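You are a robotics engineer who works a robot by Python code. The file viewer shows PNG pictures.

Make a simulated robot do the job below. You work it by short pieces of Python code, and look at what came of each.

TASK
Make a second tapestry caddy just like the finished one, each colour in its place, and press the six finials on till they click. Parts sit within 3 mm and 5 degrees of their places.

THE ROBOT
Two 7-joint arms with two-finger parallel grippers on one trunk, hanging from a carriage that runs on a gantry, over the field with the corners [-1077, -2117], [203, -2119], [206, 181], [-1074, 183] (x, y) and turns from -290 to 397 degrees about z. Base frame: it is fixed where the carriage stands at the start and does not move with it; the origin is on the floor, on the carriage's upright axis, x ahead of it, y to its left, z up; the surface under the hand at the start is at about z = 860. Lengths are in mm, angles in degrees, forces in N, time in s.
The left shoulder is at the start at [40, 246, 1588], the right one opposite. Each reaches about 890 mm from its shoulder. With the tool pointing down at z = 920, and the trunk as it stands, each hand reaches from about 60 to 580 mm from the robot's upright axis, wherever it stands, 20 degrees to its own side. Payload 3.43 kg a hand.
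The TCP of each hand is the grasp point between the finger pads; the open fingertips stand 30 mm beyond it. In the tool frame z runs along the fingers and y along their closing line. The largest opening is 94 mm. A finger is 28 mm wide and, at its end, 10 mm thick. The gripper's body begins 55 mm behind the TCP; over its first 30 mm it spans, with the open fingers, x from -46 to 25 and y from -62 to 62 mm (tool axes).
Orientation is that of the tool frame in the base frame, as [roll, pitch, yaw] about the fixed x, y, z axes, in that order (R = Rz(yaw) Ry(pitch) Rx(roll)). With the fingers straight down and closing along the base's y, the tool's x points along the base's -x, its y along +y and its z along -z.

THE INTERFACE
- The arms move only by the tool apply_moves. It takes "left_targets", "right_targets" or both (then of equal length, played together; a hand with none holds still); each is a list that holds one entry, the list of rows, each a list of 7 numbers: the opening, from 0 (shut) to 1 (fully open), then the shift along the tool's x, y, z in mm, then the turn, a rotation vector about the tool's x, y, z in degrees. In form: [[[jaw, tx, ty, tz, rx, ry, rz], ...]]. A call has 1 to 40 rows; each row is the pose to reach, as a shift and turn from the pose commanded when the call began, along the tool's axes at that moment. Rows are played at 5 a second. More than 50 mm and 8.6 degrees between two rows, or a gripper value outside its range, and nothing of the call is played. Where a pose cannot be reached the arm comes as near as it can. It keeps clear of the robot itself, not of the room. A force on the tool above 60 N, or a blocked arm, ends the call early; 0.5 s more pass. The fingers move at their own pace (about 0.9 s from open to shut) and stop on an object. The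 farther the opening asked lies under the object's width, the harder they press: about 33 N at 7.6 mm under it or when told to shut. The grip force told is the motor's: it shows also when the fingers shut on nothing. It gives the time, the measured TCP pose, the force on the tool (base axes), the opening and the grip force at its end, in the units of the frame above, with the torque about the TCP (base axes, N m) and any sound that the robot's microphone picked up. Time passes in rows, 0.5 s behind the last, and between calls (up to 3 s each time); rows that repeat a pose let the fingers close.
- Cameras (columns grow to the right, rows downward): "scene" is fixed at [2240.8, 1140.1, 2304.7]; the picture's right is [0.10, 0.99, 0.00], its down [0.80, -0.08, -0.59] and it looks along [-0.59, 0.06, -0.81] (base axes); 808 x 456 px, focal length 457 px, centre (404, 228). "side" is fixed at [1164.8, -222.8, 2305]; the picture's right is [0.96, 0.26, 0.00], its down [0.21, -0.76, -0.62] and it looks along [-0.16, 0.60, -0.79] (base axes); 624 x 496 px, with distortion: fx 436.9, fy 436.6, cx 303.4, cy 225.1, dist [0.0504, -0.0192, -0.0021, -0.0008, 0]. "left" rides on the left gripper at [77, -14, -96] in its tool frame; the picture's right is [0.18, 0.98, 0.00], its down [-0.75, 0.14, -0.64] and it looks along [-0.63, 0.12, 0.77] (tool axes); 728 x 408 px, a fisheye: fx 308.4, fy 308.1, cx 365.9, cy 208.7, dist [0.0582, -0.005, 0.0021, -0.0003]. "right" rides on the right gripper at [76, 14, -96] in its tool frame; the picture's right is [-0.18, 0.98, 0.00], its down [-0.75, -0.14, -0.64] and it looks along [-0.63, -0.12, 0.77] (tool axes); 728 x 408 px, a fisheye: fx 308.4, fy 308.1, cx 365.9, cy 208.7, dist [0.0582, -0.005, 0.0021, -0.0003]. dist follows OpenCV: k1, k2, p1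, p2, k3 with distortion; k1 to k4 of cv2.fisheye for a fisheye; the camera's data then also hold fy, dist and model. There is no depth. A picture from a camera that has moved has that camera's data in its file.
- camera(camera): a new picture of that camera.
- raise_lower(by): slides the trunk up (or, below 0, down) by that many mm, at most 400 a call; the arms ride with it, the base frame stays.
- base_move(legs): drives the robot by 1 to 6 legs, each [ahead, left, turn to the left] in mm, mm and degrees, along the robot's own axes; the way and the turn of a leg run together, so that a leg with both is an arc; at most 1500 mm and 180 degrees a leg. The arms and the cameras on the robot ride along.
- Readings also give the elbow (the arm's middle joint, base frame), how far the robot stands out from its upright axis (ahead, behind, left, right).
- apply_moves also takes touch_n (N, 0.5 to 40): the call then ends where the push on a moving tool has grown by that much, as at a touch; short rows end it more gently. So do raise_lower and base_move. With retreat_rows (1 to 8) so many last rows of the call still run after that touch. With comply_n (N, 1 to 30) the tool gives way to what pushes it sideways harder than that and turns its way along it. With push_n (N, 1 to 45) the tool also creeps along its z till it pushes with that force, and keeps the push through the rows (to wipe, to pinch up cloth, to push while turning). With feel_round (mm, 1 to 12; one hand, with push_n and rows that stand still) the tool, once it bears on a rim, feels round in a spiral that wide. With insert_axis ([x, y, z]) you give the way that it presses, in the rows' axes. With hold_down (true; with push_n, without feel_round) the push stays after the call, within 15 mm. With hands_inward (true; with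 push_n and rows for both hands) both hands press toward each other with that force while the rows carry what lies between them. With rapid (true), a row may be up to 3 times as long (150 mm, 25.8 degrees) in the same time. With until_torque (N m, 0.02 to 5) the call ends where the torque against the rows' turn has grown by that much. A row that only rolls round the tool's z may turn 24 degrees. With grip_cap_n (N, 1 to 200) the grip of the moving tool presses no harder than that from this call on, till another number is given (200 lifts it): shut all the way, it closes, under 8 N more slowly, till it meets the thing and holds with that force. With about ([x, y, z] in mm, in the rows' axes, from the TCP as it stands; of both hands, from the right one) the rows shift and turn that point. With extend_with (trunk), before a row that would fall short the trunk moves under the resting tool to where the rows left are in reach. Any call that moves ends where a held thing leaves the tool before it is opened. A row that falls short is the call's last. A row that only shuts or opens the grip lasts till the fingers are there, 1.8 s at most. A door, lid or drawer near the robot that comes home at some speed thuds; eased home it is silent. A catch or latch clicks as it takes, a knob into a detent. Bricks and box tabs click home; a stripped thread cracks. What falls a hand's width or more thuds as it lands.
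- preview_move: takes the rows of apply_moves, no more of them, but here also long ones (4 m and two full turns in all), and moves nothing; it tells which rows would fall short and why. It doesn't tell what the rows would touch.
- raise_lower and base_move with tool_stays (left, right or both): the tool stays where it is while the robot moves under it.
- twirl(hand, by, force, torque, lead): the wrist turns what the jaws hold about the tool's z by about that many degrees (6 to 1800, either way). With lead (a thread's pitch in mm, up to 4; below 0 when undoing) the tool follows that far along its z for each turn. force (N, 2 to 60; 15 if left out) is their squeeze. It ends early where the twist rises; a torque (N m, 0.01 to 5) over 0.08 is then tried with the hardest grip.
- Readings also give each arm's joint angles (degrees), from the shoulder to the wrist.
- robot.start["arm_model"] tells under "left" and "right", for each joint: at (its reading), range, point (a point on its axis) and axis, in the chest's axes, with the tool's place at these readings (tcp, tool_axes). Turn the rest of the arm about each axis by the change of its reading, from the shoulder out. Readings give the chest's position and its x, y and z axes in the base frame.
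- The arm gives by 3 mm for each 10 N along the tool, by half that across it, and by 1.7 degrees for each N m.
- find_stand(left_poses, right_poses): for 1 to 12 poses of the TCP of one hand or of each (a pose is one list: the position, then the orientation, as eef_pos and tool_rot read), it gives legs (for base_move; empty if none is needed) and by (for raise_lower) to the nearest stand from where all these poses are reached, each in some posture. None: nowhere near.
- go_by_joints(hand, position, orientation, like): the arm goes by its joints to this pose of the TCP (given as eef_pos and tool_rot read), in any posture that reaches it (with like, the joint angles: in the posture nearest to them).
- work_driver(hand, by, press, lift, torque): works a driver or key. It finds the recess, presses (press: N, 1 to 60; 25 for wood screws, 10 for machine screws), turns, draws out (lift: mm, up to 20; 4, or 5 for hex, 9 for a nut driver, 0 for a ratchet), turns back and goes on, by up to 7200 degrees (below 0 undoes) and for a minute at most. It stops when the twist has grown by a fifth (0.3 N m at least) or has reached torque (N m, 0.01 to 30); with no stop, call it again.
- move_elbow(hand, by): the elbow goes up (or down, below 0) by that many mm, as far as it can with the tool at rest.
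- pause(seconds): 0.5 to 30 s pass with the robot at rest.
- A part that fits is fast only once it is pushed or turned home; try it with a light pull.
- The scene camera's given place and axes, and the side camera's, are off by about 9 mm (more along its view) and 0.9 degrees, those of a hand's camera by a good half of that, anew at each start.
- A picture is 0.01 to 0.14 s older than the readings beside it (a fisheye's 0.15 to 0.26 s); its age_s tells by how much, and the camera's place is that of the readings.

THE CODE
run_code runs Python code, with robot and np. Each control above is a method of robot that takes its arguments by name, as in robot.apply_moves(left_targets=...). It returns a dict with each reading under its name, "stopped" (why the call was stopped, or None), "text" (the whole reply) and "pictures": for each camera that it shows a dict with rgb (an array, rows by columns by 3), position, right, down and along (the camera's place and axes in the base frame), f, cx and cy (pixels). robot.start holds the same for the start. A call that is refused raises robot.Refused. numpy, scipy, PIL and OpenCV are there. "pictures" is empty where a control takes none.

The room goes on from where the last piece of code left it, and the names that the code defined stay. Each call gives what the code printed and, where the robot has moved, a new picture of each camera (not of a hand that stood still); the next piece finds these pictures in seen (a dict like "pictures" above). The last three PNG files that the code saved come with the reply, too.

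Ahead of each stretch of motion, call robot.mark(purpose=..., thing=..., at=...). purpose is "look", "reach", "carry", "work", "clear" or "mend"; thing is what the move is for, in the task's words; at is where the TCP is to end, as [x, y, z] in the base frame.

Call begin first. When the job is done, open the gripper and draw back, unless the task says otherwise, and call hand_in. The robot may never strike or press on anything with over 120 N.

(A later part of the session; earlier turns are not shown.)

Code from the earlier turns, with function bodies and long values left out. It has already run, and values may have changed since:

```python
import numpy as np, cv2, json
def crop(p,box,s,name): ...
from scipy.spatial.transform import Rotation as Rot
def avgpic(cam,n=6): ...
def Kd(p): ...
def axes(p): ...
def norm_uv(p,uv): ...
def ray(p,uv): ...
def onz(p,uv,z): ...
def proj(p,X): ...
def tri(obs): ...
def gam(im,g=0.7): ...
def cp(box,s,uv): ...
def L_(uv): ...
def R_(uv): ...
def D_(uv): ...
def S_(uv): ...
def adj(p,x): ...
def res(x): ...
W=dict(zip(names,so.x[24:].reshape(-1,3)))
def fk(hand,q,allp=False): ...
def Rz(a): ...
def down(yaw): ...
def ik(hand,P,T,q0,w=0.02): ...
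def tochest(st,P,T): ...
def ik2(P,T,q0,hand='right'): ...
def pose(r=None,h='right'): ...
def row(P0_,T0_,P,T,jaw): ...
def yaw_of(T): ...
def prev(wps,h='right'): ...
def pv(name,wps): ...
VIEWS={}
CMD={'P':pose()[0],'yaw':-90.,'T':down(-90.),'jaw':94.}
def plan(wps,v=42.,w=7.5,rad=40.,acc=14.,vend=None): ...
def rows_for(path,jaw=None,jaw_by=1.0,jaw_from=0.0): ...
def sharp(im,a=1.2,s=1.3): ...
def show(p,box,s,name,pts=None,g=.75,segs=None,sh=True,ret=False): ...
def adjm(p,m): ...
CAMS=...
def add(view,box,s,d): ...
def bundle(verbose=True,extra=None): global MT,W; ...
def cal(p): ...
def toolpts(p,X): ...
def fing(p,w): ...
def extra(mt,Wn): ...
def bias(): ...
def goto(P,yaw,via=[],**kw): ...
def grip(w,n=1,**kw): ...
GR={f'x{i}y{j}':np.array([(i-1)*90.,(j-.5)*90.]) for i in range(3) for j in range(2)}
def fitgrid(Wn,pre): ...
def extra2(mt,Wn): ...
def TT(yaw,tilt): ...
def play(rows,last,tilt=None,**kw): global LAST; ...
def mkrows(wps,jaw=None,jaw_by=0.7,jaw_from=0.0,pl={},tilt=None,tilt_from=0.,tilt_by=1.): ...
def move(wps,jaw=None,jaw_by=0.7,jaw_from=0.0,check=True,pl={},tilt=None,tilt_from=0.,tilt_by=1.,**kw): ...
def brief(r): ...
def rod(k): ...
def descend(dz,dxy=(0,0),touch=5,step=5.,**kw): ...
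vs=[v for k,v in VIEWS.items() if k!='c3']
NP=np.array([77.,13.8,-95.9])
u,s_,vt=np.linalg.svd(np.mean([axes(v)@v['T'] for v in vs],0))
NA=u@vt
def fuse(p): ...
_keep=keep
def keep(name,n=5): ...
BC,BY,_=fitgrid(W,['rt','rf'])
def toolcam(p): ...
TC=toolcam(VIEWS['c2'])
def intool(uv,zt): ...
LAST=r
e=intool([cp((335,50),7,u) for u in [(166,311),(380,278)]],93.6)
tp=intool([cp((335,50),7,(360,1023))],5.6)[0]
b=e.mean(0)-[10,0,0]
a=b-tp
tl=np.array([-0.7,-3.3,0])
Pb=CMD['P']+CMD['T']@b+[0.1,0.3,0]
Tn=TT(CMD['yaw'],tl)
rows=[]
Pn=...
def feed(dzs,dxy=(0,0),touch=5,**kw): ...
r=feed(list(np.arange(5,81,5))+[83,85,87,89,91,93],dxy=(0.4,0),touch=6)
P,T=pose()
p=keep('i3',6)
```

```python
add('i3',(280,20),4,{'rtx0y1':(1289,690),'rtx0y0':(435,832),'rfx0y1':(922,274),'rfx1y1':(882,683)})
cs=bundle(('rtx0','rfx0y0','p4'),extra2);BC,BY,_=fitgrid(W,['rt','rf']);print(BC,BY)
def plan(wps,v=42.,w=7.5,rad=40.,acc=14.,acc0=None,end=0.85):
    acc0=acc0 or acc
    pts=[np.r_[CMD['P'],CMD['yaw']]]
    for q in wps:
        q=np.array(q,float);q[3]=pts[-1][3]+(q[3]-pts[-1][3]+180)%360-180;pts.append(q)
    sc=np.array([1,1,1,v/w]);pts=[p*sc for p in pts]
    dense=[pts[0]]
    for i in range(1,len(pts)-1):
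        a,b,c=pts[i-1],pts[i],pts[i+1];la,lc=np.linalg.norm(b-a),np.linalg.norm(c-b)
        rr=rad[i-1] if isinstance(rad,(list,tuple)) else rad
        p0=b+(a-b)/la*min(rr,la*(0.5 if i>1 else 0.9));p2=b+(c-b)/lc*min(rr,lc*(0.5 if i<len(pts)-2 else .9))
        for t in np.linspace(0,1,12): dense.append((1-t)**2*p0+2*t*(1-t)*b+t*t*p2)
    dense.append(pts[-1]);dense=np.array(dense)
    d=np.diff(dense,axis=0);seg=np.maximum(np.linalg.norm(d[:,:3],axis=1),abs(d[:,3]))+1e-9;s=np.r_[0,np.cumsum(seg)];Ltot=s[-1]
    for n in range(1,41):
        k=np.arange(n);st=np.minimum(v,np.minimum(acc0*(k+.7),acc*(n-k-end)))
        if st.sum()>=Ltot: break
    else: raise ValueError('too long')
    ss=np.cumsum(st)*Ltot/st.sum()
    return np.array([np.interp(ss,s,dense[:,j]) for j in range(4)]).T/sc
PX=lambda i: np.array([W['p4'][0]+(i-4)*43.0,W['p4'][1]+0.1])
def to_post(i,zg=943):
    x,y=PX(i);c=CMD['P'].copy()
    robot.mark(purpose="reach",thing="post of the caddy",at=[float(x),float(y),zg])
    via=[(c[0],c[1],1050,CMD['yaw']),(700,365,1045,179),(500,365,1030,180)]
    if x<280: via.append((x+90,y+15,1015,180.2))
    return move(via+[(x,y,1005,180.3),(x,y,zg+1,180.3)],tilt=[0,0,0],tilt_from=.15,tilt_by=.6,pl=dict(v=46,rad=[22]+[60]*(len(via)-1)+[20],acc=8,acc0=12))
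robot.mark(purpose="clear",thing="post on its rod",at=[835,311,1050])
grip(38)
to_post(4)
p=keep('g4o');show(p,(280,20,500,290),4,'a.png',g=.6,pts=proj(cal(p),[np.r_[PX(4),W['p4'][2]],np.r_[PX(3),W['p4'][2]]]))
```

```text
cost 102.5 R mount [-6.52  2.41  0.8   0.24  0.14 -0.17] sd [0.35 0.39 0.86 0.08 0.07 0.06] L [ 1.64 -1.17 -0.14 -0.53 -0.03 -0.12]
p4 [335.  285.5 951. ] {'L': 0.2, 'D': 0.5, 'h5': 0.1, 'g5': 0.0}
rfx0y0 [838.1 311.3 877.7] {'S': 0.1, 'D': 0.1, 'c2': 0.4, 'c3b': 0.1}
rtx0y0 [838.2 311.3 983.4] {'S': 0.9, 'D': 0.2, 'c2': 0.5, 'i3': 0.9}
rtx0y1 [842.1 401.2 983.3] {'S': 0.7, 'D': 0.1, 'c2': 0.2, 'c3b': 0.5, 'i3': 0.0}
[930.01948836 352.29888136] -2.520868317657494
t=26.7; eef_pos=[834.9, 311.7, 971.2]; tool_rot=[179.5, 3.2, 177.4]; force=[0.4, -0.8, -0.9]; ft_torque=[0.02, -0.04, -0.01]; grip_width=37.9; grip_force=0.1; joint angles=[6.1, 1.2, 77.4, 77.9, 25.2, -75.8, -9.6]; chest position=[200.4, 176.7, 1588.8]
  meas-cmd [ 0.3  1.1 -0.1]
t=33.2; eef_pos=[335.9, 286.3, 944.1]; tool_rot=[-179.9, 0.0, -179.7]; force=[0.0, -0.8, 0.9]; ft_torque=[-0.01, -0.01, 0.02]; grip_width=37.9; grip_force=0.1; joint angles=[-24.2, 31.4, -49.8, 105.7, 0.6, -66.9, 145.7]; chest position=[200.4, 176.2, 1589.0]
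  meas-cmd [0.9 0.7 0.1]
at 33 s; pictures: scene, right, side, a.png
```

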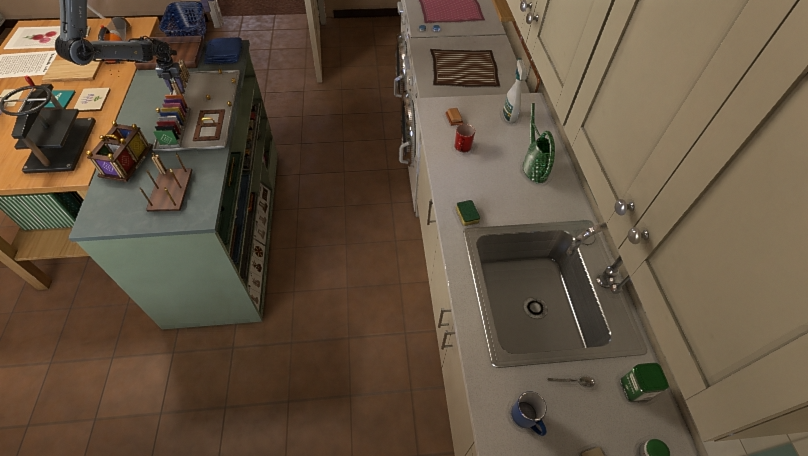

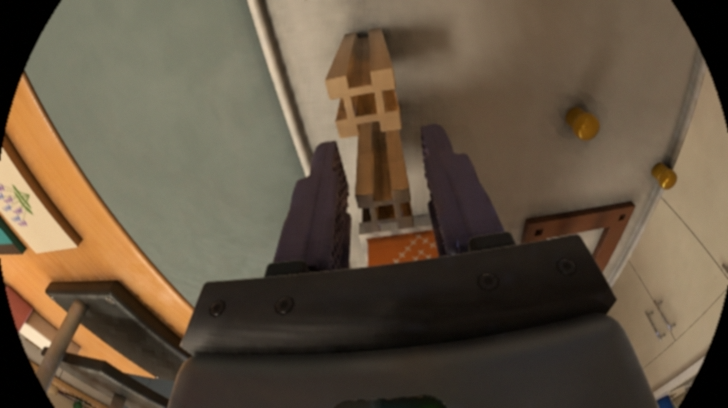

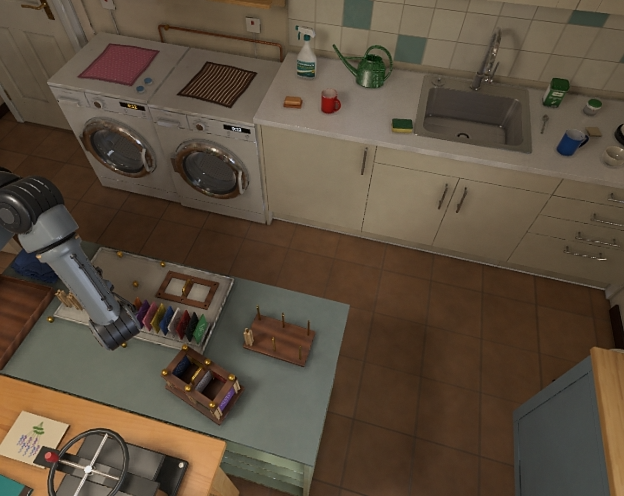

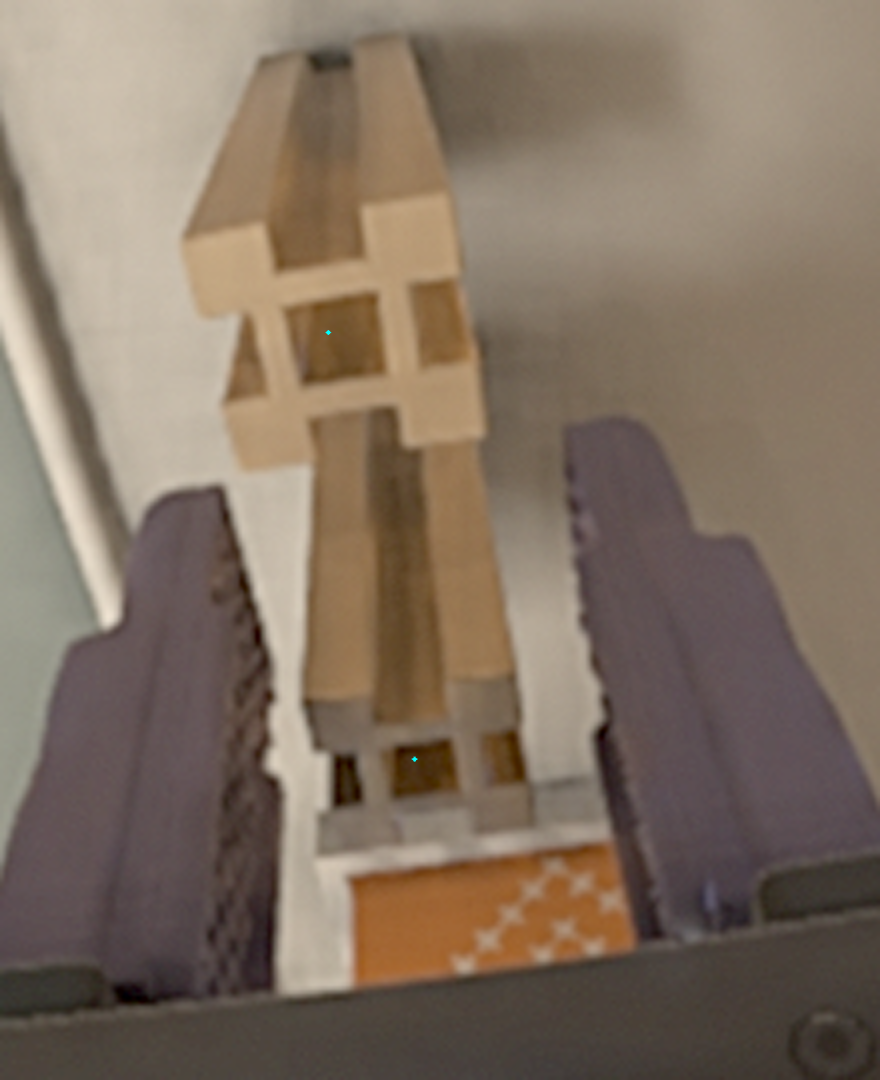

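```python
print('top in tool',intool([cp((280,20),4,(421,768))],-7).round(1))
ZT=985.5
def carry_post(k,b,hz=12):
    c=CMD['P'].copy();x,y=rod(k);yw=180+BY
    tg=np.r_[x,y,ZT+hz]-down(yw)@b
    robot.mark(purpose="carry",thing="post onto its rod",at=[float(tg[0]),float(tg[1]),float(877.7+b[2])])
    zc=tg[2]+8
    via=[(c[0],c[1],c[2]+55,CMD['yaw'])]
    if c[0]<280: via.append((c[0]+100,c[1]+35,1040,180))
    via+=[(440,372,1062,180),(600,378,1072,179),(760,0.5*(378+y),zc,178)]
    if x>900: via.append((x-50,y,zc,yw))
    return move(via+[tuple(tg+[0,0,.7])+(yw,)],pl=dict(v=46,rad=[25]+[60]*(len(via)-1),acc=10,acc0=5))
def rest(): 
    global LAST
    LAST=robot.pause(seconds=0.5)
def rodpts(p): return proj(cal(p),[np.r_[rod(k),z] for k in GR for z in (877.7,983.4)])
grip(0,2)
g=keep('g4');zg=g['P'][2]
b=np.array([0.3,0,zg-863.3]);print(b)
carry_post('x0y1',b);rest();brief(LAST)
p=keep('c4',8)
show(p,(335,70,435,235),7,'a.png',g=.6,pts=rodpts(p))
show(p,(220,20,480,260),5,'b.png',g=.6,pts=rodpts(p))
```

```text
top in tool [[-1.6 -0.5 -7. ]]
t=34.4; eef_pos=[335.9, 286.2, 944.1]; tool_rot=[-179.9, 0.0, -179.7]; force=[-0.5, -0.7, 0.3]; ft_torque=[0.01, 0.05, 0.03]; grip_width=23.1; grip_force=33.4; joint angles=[-24.2, 31.4, -49.8, 105.7, 0.6, -66.9, 145.7]; chest position=[200.3, 176.1, 1589.0]
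  meas-cmd [0.9 0.6 0.1]
[ 0.3         0.         80.29008853]
t=40.2; eef_pos=[842.4, 402.2, 1077.7]; tool_rot=[-179.9, 0.2, 177.4]; force=[-0.6, -0.4, 0.3]; ft_torque=[-0.03, 0.0, 0.04]; grip_width=23.1; grip_force=32.6; joint angles=[1.6, 9.2, 56.6, 87.5, 30.5, -96.9, 5.3]; chest position=[200.4, 176.7, 1588.5]
  meas-cmd [ 0.   1.  -0.8]
t=40.8; eef_pos=[842.1, 402.1, 1077.7]; tool_rot=[-179.8, 0.2, 177.4]; force=[-0.4, 0.0, -0.3]; ft_torque=[0.0, 0.01, 0.03]; grip_width=23.1; grip_force=33.2; joint angles=[1.6, 9.1, 56.6, 87.6, 30.5, -97.0, 5.3]; chest position=[200.4, 176.7, 1588.5]
at 41 s; pictures: scene, right, side, a.png, b.png
```

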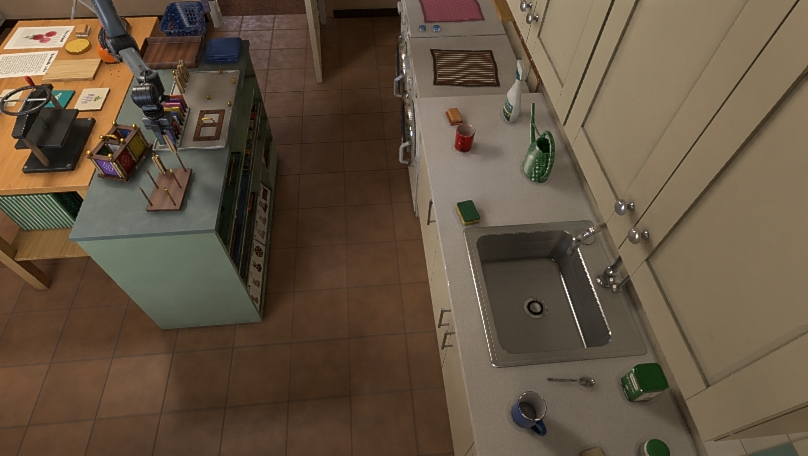

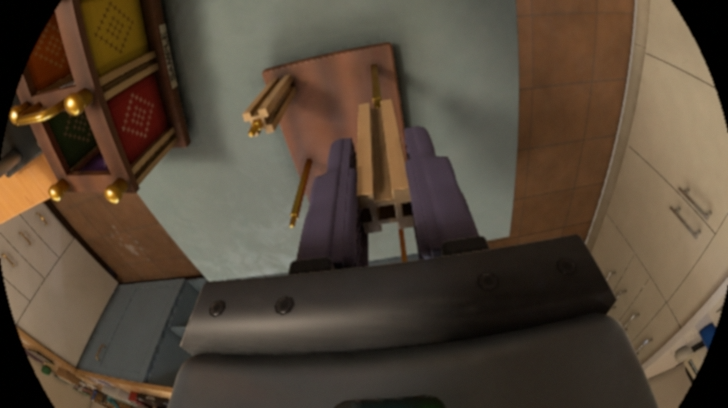

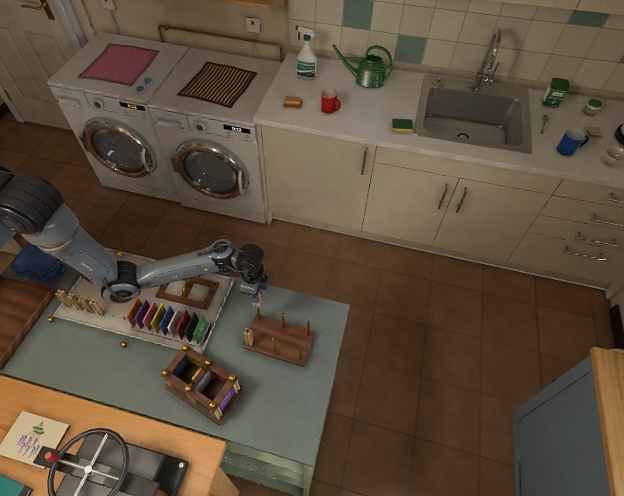

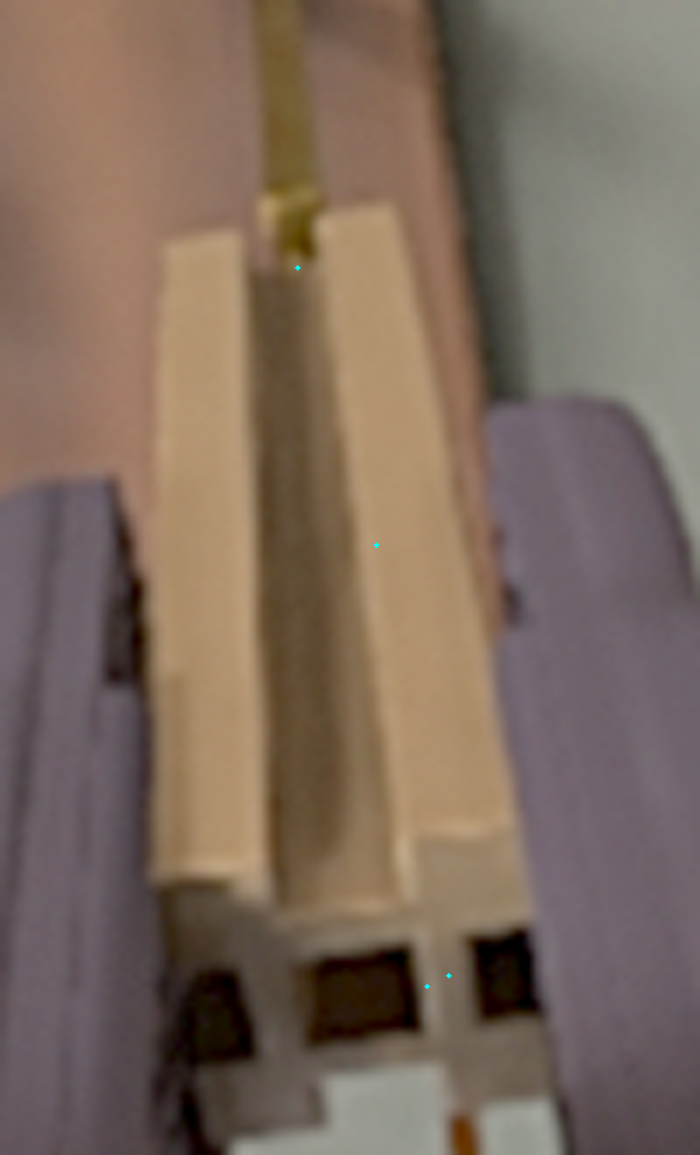

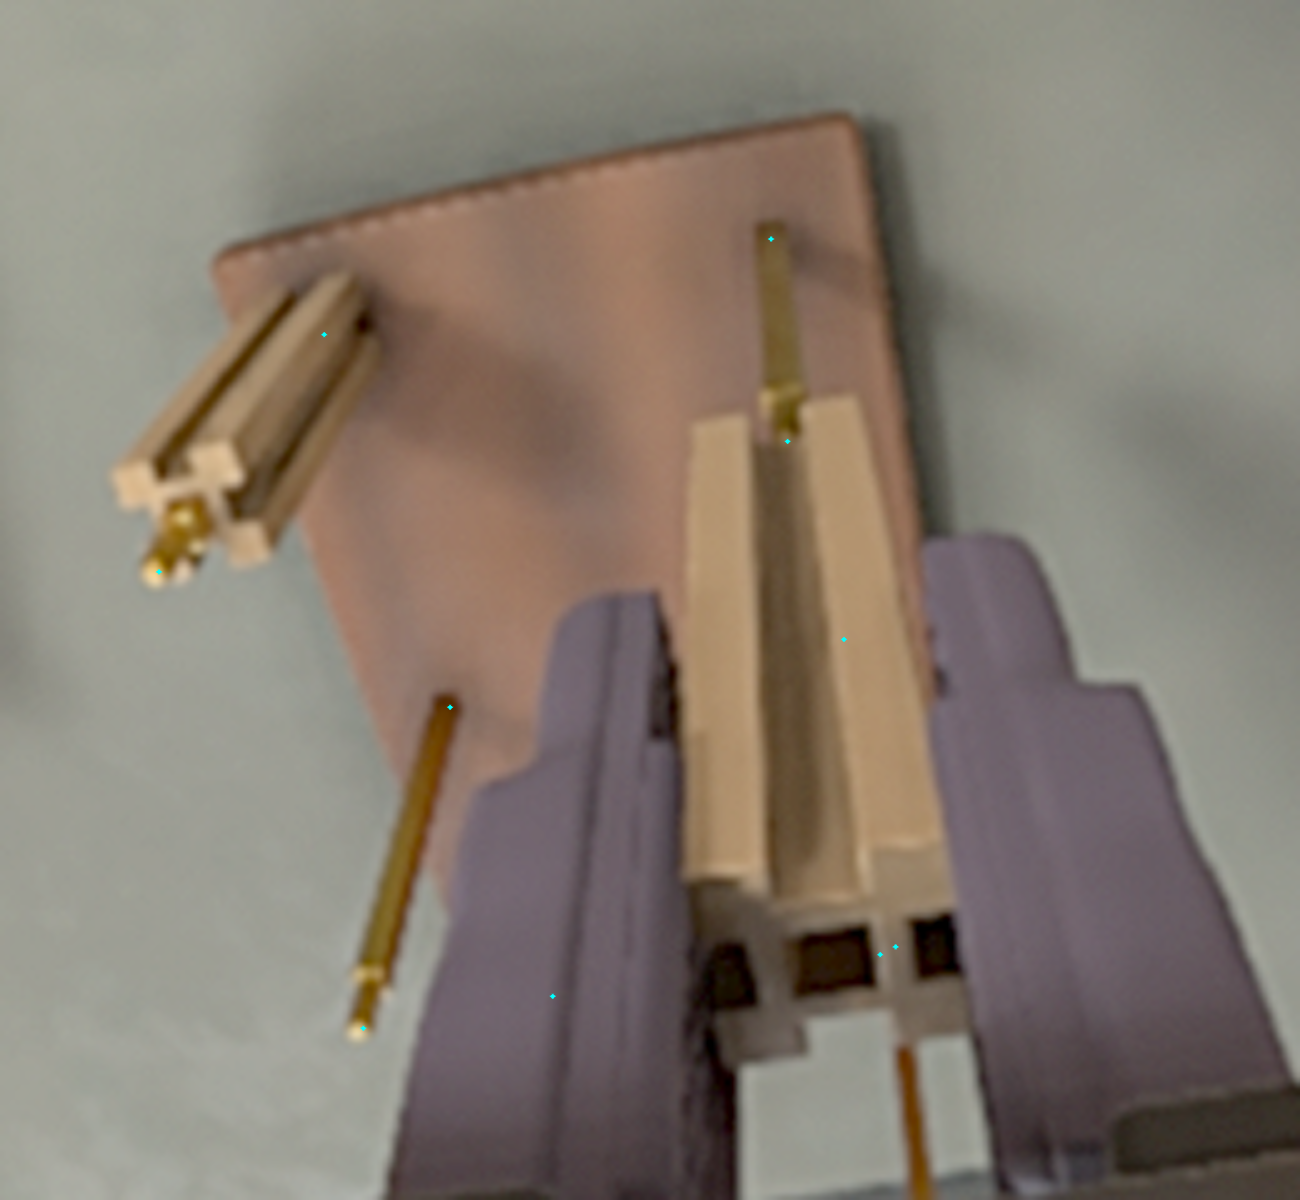

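```python
def post_offset(p,k,box,s,cl,cr,top,zb,H=87.8):
    e=intool([cp(box,s,cl),cp(box,s,cr)],zb);tp=intool([cp(box,s,top)],zb-H)[0]
    b=e.mean(0)-[10,0,0];a=b-tp;tl=np.degrees([a[1]/a[2],-a[0]/a[2],0])
    Bw=p['P']+p['T']@b;d=rod(k)-Bw[:2]
    print('edge',e.round(1).tolist(),'top',tp.round(1),'bottom',b.round(1),'tilt needed',tl.round(2),'world axis',np.degrees(p['T']@a/a[2])[:2].round(2),'bottom world',Bw.round(1),'to rod',d.round(2))
    return b,tl,d,Bw
b,tl,d,Bw=post_offset(p,'x0y1',(335,70),7,(166,243),(392,202),(364,994),80.5)
```

```text
edge [[10.1, -10.3, 80.5], [10.3, 9.3, 80.5]] top [-1.4  0.2 -7.3] bottom [ 0.2 -0.5 80.5] tilt needed [-0.48 -1.04  0.  ] world axis [-0.91 -0.54] bottom world [842.  400.9 997.6] to rod [0.08 0.33]
at 41 s; pictures: none, as the robot has not moved
```

```python
def insert(b,tl,d,total,touch=6,lead=(3,3,3,3,3,3,3,4,4),tail=(3,3,2,2,2),dyaw=0.,step=5.):
    Pb=CMD['P']+CMD['T']@b;t0=CMD['tilt'].copy();y0=CMD['yaw']
    mid=total-sum(lead)-sum(tail);n=int(np.ceil(mid/step));dzs=np.cumsum(list(lead)+([mid/n]*n if n>0 else [])+list(tail));rows=[]
    for i,dz in enumerate(dzs):
        f=min(1,(i+1)/2);Tn=TT(y0+dyaw*f,t0+(np.array(tl)-t0)*f)
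        Pn=Pb+[d[0]*f,d[1]*f,-dz]-Tn@b;rows.append(row(CMD['P'],CMD['T'],Pn,Tn,CMD['jaw']))
    t=robot.preview_move(right_targets=[rows])['text']
    if 'every row' not in t: raise RuntimeError(t)
    r=play(rows,np.r_[Pn,y0+dyaw],tilt=tl,touch_n=touch)
    if r['stopped']: CMD['P'][:2]=Pn[:2]
    P,T=pose();print('lower end now',(P+T@b).round(1))
    return P+T@b
e=insert(b,[-0.45,-0.8,0],d,Bw[2]-877.7+4)
p=keep('i4');show(p,(130,20,530,290),4,'a.png',g=.6,pts=rodpts(p))
```

```text
t=47.6; eef_pos=[841.2, 401.9, 958.8]; tool_rot=[179.6, 0.6, 177.5]; force=[2.5, -0.4, 0.4]; ft_torque=[-0.04, 0.02, -0.01]; grip_width=23.1; grip_force=32.9; joint angles=[10.1, 7.9, 67.0, 65.1, 23.5, -74.4, 2.7]; chest position=[200.7, 176.7, 1588.5]
  >> stopped in row 31 (right hand): the force on the tool changed by as much as was asked; the commanded pose now lies on the row's line, as far along as the tool got ["stopped in row 31 (right hand): the force on the tool changed by as much as was asked; the commanded pose now lies on the row's line, as far along as the tool got"]
  (command reset to the measured place; was off by [-0.1  1.   4.2] )
lower end now [841.8 401.9 878.3]
at 48 s; pictures: scene, right, side, a.png
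```

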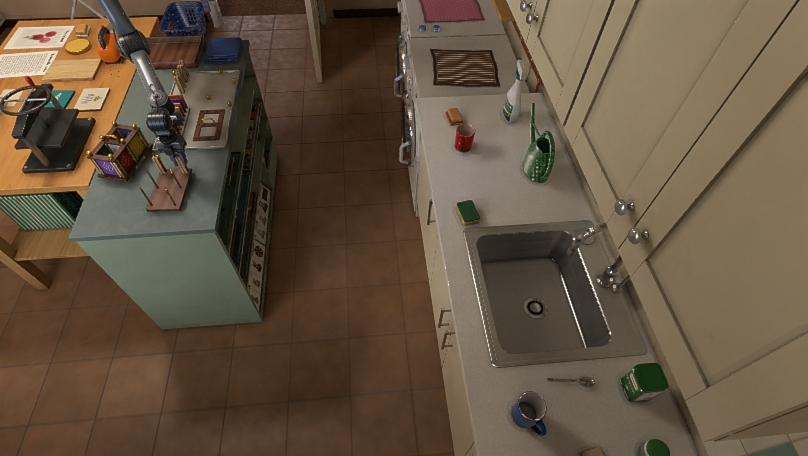

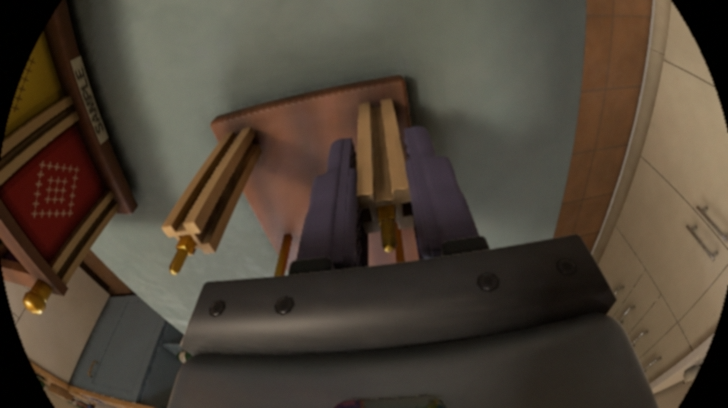

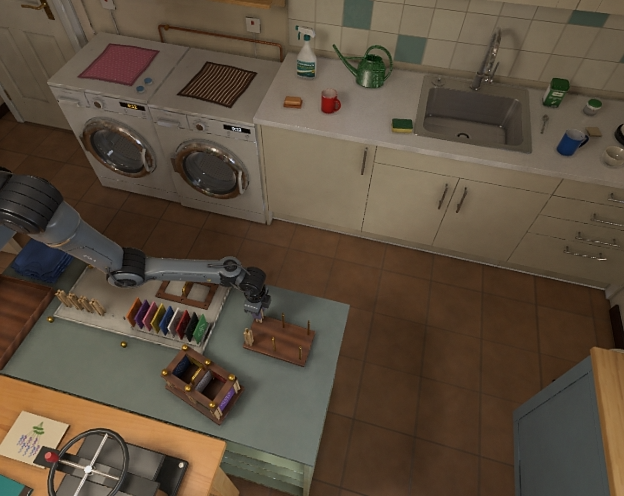

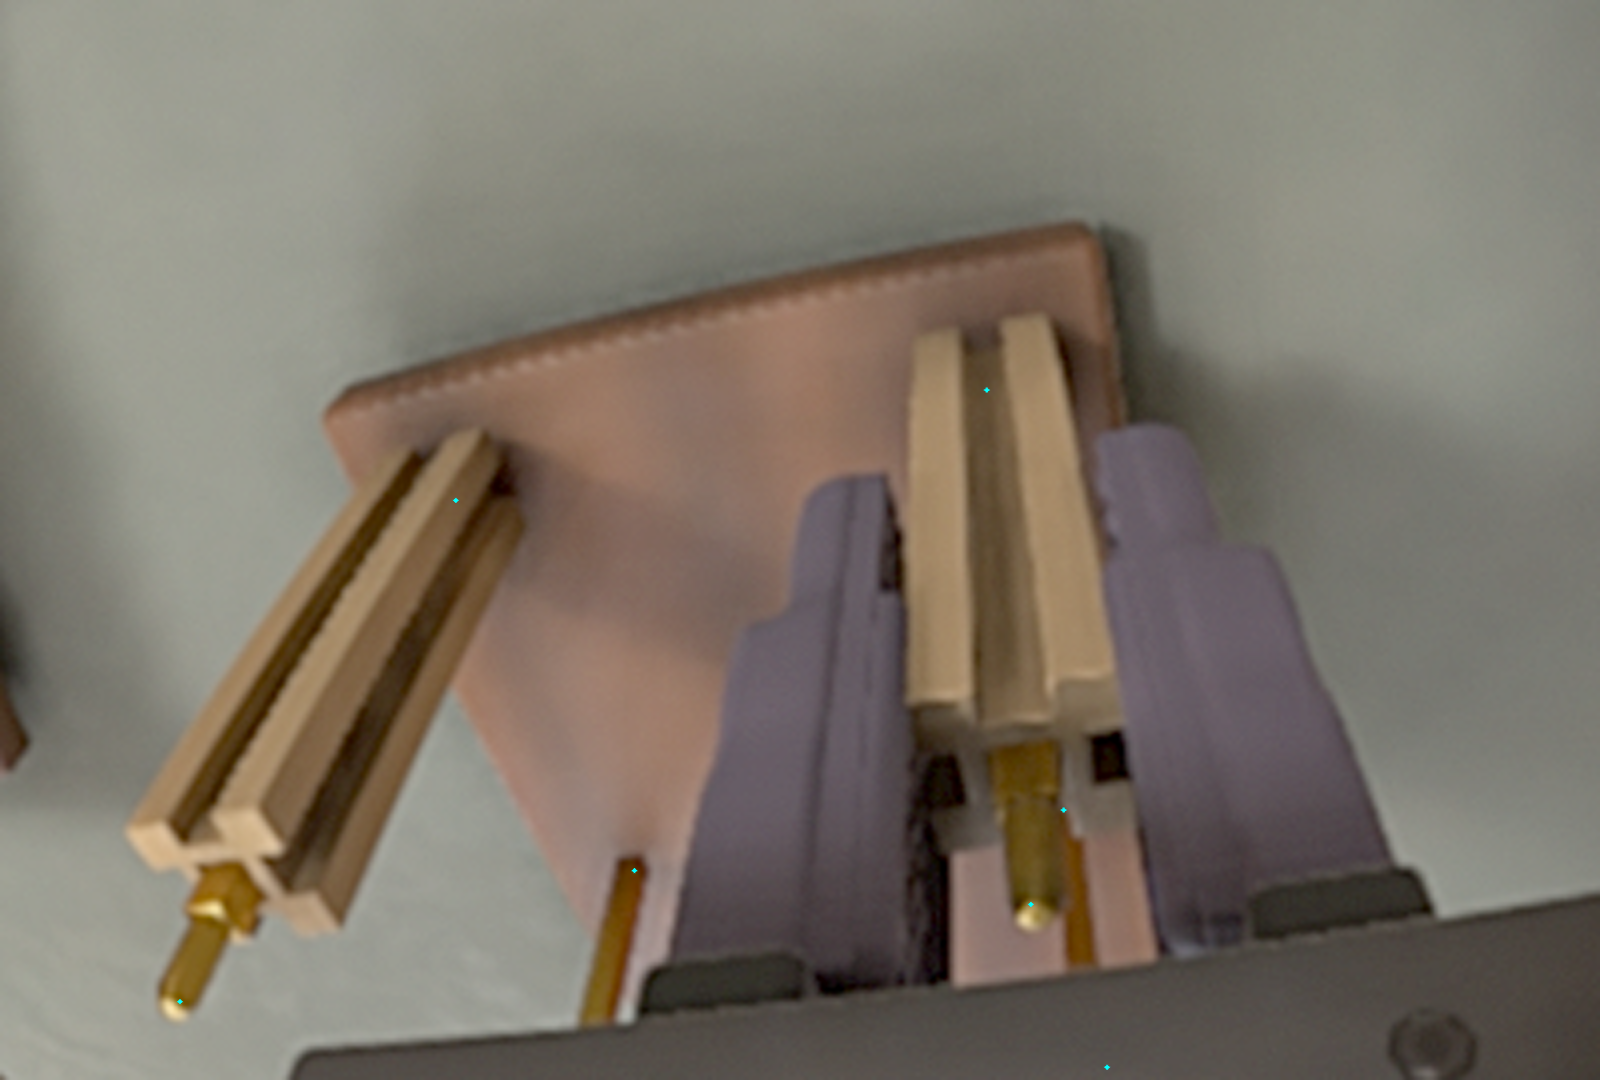

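```python
def move(wps,jaw=None,jaw_by=0.7,jaw_from=0.0,check=True,pl={},tilt=None,tilt_from=0.,tilt_by=1.,left_up=0,**kw):
    rows,path,t1=mkrows(wps,jaw,jaw_by,jaw_from,pl,tilt,tilt_from,tilt_by);ex={}
    if left_up:
        n=len(rows);ex={'left_targets':[[[1,0,0,-left_up*(1-np.cos(np.pi*min(1,(i+1)/(n*.5))))/2,0,0,0] for i in range(n)]]}
    if check:
        t=robot.preview_move(right_targets=[rows],**ex)['text']
        if 'every row' not in t: raise RuntimeError(t)
    return play(rows,path[-1],tilt=t1,**ex,**kw)
def to_post(i,zg=943,lift=True,**kw):
    x,y=PX(i);x+=0.5;y-=0.2;c=CMD['P'].copy()
    robot.mark(purpose="reach",thing="post of the caddy",at=[float(x),float(y),zg])
    via=([(c[0],c[1],1045,CMD['yaw'])] if lift else [])+[(700,375,1040,179),(500,385,1025,180)]
    if x<280: via.append((x+90,y+30,1012,180.2))
    rad=([22] if lift else [])+[60]*(len(via)-lift)+[20]
    return move(via+[(x,y,1000,180.3),(x,y,zg+1,180.3)],tilt=[0,0,0],tilt_from=.15,tilt_by=.6,pl=dict(v=47,rad=rad,acc=10,acc0=14),**kw)
robot.mark(purpose="clear",thing="post on its rod",at=[842,401,1045])
grip(38)
to_post(3,left_up=70);print(LAST['left_eef_pos'],LAST['left_joint angles'])
p=keep('g3o');show(p,(280,20,500,290),4,'a.png',g=.6,pts=proj(cal(p),[np.r_[PX(2),W['p4'][2]],np.r_[PX(3),W['p4'][2]]]))
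```

```text
t=48.4; eef_pos=[840.8, 402.0, 958.5]; tool_rot=[179.6, 0.5, 177.5]; force=[0.5, -0.2, -0.3]; ft_torque=[0.01, 0.0, -0.03]; grip_width=38.2; grip_force=0.0; joint angles=[10.1, 8.0, 67.0, 65.1, 23.5, -74.3, 2.7]; chest position=[200.4, 176.7, 1588.5]
  meas-cmd [-0.5  1.1 -0.3]
Traceback (most recent call last):
  File "code33", line 19, in <module>
    to_post(3,left_up=70);print(LAST['left_eef_pos'],LAST['left_joint angles'])
    ~~~~~~~^^^^^^^^^^^^^^
  File "code33", line 16, in to_post
    return move(via+[(x,y,1000,180.3),(x,y,zg+1,180.3)],tilt=[0,0,0],tilt_from=.15,tilt_by=.6,pl=dict(v=47,rad=rad,acc=10,acc0=14),**kw)
  File "code33", line 8, in move
    if 'every row' not in t: raise RuntimeError(t)
                             ^^^^^^^^^^^^^^^^^^^^^
RuntimeError: left hand would fall short: row 3, 4, 5, 6, 7, 8, 9, 10, 11, 12, 13, 14, 15, 16, 17, 18, 19, 20 (row 3: the arm would meet the robot's body; short by 5.0 mm and 0.0 degrees; another posture of the arm reaches the last pose; with extend_with the robot looks for a place from which the rows are in reach)
at 48 s; pictures: scene, right, side
```

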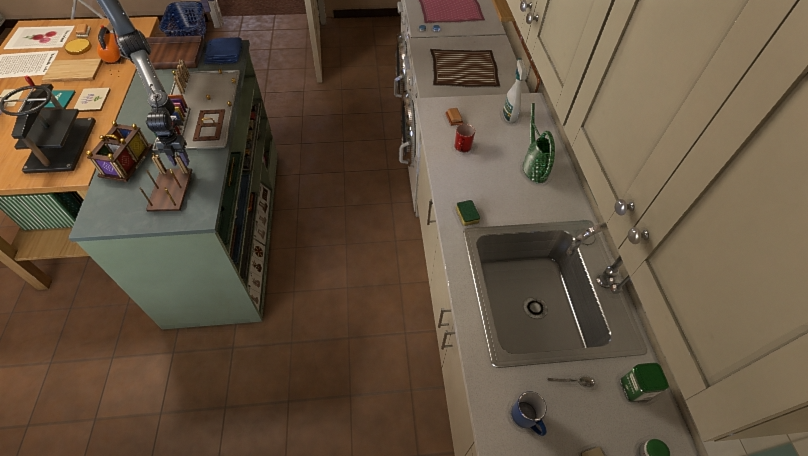

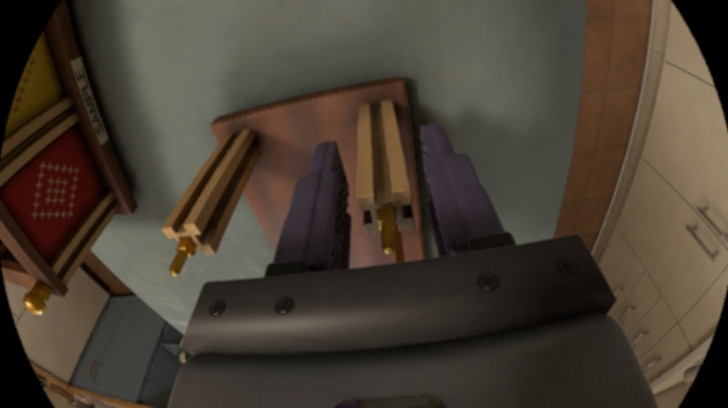

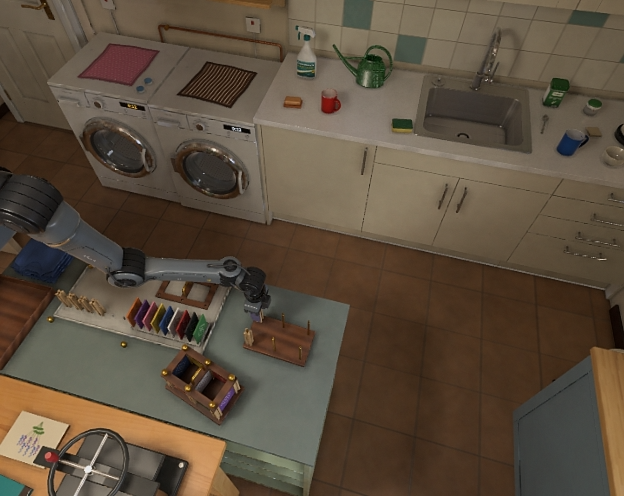

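```python
opts=[(-150,0,-60),(-180,0,-70),(-220,0,-70),(-240,0,-90)]
ok=None
for o in opts:
    rows=[[1]+[float(v*(1-np.cos(np.pi*(i+1)/10))/2) for v in o]+[0,0,0] for i in range(10)]
    t=robot.preview_move(left_targets=[rows])['text'];print(o,t[:150])
    if ok is None and 'every row' in t: ok=o
def move(wps,jaw=None,jaw_by=0.7,jaw_from=0.0,check=True,pl={},tilt=None,tilt_from=0.,tilt_by=1.,left=None,**kw):
    rows,path,t1=mkrows(wps,jaw,jaw_by,jaw_from,pl,tilt,tilt_from,tilt_by);ex={}
    if left is not None:
        n=len(rows);ex={'left_targets':[[[1]+[float(v*(1-np.cos(np.pi*min(1,(i+1)/(n*.6))))/2) for v in left]+[0,0,0] for i in range(n)]]}
    if check:
        t=robot.preview_move(right_targets=[rows],**ex)['text']
        if 'every row' not in t: raise RuntimeError(t)
    return play(rows,path[-1],tilt=t1,**ex,**kw)
if ok:
    to_post(3,left=ok);print(LAST['left_eef_pos'],LAST['left_joint angles'],LAST['left_elbow'])
    p=keep('g3o');show(p,(280,20,500,290),4,'a.png',g=.6,pts=proj(cal(p),[np.r_[PX(2),W['p4'][2]],np.r_[PX(3),W['p4'][2]]]))
```

```text
(-150, 0, -60) left hand would fall short: row 3, 4, 5, 6, 7, 8, 9, 10 (row 3: the arm would meet the robot's body; short by 21.0 mm and 0.0 degrees; another posture
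(-180, 0, -70) left hand would fall short: row 2, 3, 4, 5, 6, 7, 8, 9, 10 (row 2: the arm would meet the robot's body; short by 6.0 mm and 0.0 degrees; another postu
(-220, 0, -70) left hand would fall short: row 2, 3, 4, 5, 6, 7, 8, 9, 10 (row 2: the arm would meet the robot's body; short by 8.0 mm and 0.0 degrees; another postu
(-240, 0, -90) left hand would fall short: row 2, 3, 4, 5, 6, 7, 8, 9, 10 (row 2: the arm would meet the robot's body; short by 11.0 mm and 0.0 degrees; another post
at 48 s; pictures: scene, side
```

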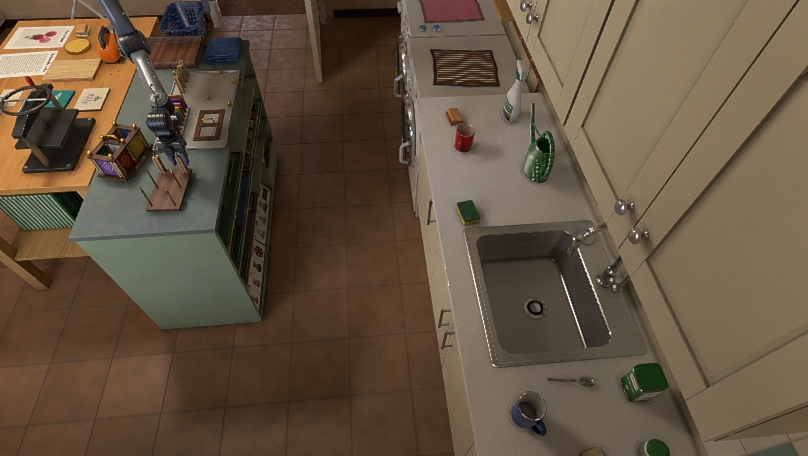

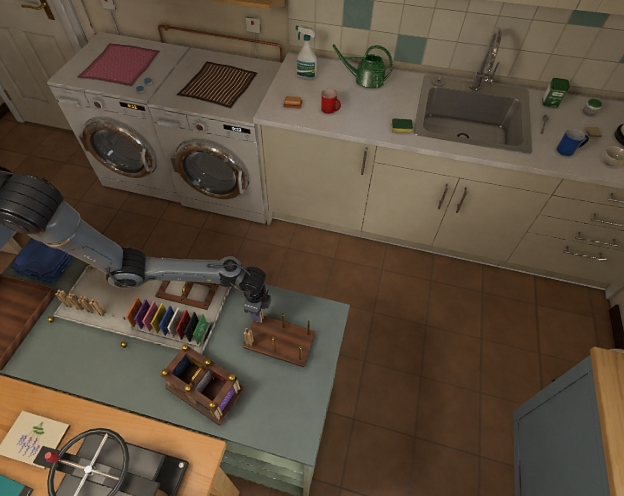

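```python
def move(wps,jaw=None,jaw_by=0.7,jaw_from=0.0,check=True,pl={},tilt=None,tilt_from=0.,tilt_by=1.,left=None,**kw):
    rows,path,t1=mkrows(wps,jaw,jaw_by,jaw_from,pl,tilt,tilt_from,tilt_by);ex={}
    if left is not None:
        n=len(rows);an=[np.radians(left)*(1-np.cos(np.pi*min(1,(i+1)/(n*.8))))/2 for i in range(n)]
        ex={'left_targets':[[[1,float(-190*np.sin(a)),0,float(-190*(1-np.cos(a))),0,float(-np.degrees(a)),0] for a in an]]}
    if check:
        t=robot.preview_move(right_targets=[rows],**ex)['text']
        if 'every row' not in t: raise RuntimeError(t)
    return play(rows,path[-1],tilt=t1,**ex,**kw)
to_post(3,left=55);print(LAST['left_eef_pos'],LAST['left_joint angles'],LAST['left_elbow'])
p=keep('g3o');show(p,(280,20,500,290),4,'a.png',g=.6,pts=proj(cal(p),[np.r_[PX(2),W['p4'][2]],np.r_[PX(3),W['p4'][2]]]))
```

```text
Traceback (most recent call last):
  File "code35", line 11, in <module>
    to_post(3,left=55);print(LAST['left_eef_pos'],LAST['left_joint angles'],LAST['left_elbow'])
    ~~~~~~~^^^^^^^^^^^
  File "code33", line 16, in to_post
    return move(via+[(x,y,1000,180.3),(x,y,zg+1,180.3)],tilt=[0,0,0],tilt_from=.15,tilt_by=.6,pl=dict(v=47,rad=rad,acc=10,acc0=14),**kw)
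  File "code35", line 9, in move
    if 'every row' not in t: raise RuntimeError(t)
                             ^^^^^^^^^^^^^^^^^^^^^
RuntimeError: left hand would fall short: row 6, 7, 8, 9, 10, 11, 12, 13, 14, 15, 16, 17, 18, 19, 20 (row 6: the arm would meet the robot's body; short by 16.0 mm and 5.0 degrees; another posture of the arm reaches the last pose; with extend_with the robot looks for a place from which the rows are in reach)
at 48 s; pictures: scene, side
```

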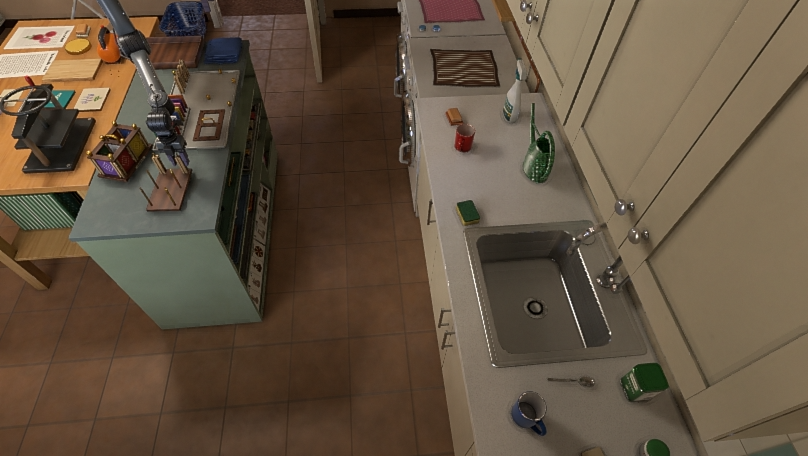

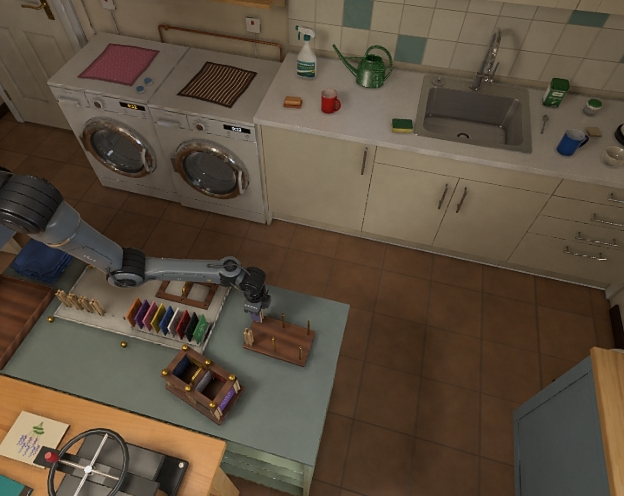

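```python
def lrows(o,n,fr=.8):
    return [[1]+[float(v*(1-np.cos(np.pi*min(1,(i+1)/(n*fr))))/2) for v in o] for i in range(n)]
for o in [(-220,0,0,0,0,0),(-150,60,-60,0,0,0),(-100,100,-70,0,0,0),(-200,60,-80,0,-30,0),(-200,0,-80,0,-40,0),(-250,0,-80,0,-40,0),(-200,100,-80,0,-30,0),(0,100,-70,0,0,0),(-200,-60,-80,0,-30,0)]:
    print(o,robot.preview_move(left_targets=[lrows(o,20)])['text'][:200])
```

```text
(-220, 0, 0, 0, 0, 0) left hand would fall short: row 4, 5, 6, 7, 8, 9, 10, 11, 12, 13, 14, 15, 16, 17, 18, 19, 20 (row 4: the arm would meet the robot's body; short by 7.0 mm and 0.0 degrees; another posture of the arm re
(-150, 60, -60, 0, 0, 0) left hand would fall short: row 4, 5, 6, 7, 8, 9, 10, 11, 12, 13, 14, 15, 16, 17, 18, 19, 20 (row 4: the arm would meet the robot's body; short by 12.0 mm and 0.0 degrees; another posture of the arm r
(-100, 100, -70, 0, 0, 0) left hand would fall short: row 4, 5, 6, 7, 8, 9, 10, 11, 12, 13, 14, 15, 16, 17, 18, 19, 20 (row 4: the arm would meet the robot's body; short by 10.0 mm and 0.0 degrees; another posture of the arm r
(-200, 60, -80, 0, -30, 0) every row is in reach
(-200, 0, -80, 0, -40, 0) left hand would fall short: row 10, 11, 12, 13, 14, 15, 16, 17, 18, 19, 20 (row 10: the arm would meet the robot's body; short by 19.0 mm and 4.0 degrees; another posture of the arm reaches the last p
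(-250, 0, -80, 0, -40, 0) left hand would fall short: row 10, 11, 12, 13, 14, 15, 16, 17, 18, 19, 20 (row 10: the arm would meet the robot's body; short by 21.0 mm and 3.0 degrees; another posture of the arm reaches the last p
(-200, 100, -80, 0, -30, 0) every row is in reach
(0, 100, -70, 0, 0, 0) left hand would fall short: row 5, 6, 7, 8, 9, 10, 11, 12, 13, 14, 15, 16, 17, 18, 19, 20 (row 5: the arm would meet the robot's body; short by 10.0 mm and 0.0 degrees; another posture of the arm reac
(-200, -60, -80, 0, -30, 0) every row is in reach
at 48 s; pictures: scene, side
```

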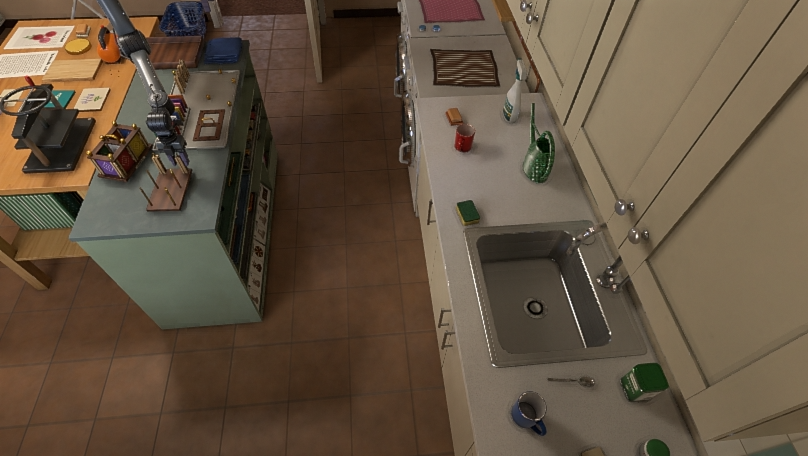

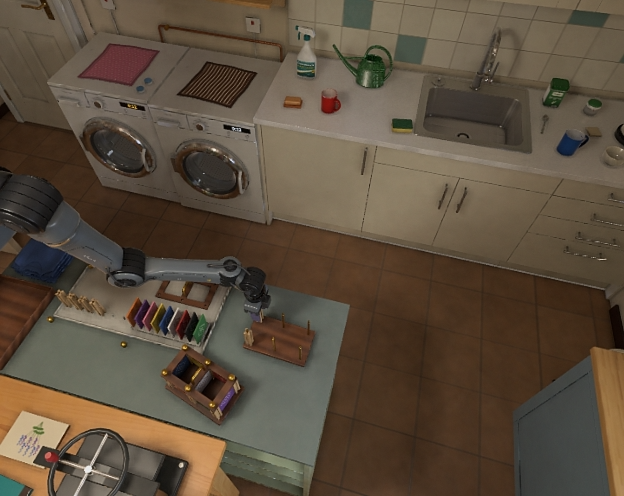

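```python
print('door edge on floor',onz(cs['S'],(322,80),0).round(0))
def move(wps,jaw=None,jaw_by=0.7,jaw_from=0.0,check=True,pl={},tilt=None,tilt_from=0.,tilt_by=1.,left=None,**kw):
    rows,path,t1=mkrows(wps,jaw,jaw_by,jaw_from,pl,tilt,tilt_from,tilt_by);ex={}
    if left is not None: ex={'left_targets':[lrows(left,len(rows))]}
    if check:
        t=robot.preview_move(right_targets=[rows],**ex)['text']
        if 'every row' not in t: raise RuntimeError(t)
    return play(rows,path[-1],tilt=t1,**ex,**kw)
to_post(3,left=(-200,60,-80,0,-30,0));print(LAST['left_eef_pos'],LAST['left_joint angles'],LAST['left_elbow'])
p=keep('g3o');show(p,(280,20,500,290),4,'a.png',g=.6,pts=proj(cal(p),[np.r_[PX(2),W['p4'][2]],np.r_[PX(3),W['p4'][2]]]))
```

```text
door edge on floor [[-975.  855.    0.]]
t=55.0; eef_pos=[292.8, 285.4, 942.3]; tool_rot=[-179.9, 0.0, -179.7]; force=[-0.7, 1.1, -0.1]; ft_torque=[-0.03, -0.01, 0.0]; grip_width=38.2; grip_force=0.0; joint angles=[-17.6, 28.5, -59.4, 102.7, 5.1, -69.6, 148.4]; chest position=[200.4, 176.8, 1588.4]
  meas-cmd [ 0.3  0.  -1.7]
[-164.2, 624.7, 1194.7] [4.1, -11.8, 17.9, 116.8, 60.2, -87.4, -81.5] [14.4, 270.2, 1258.5]
at 55 s; pictures: scene, right, left, side, a.png
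```

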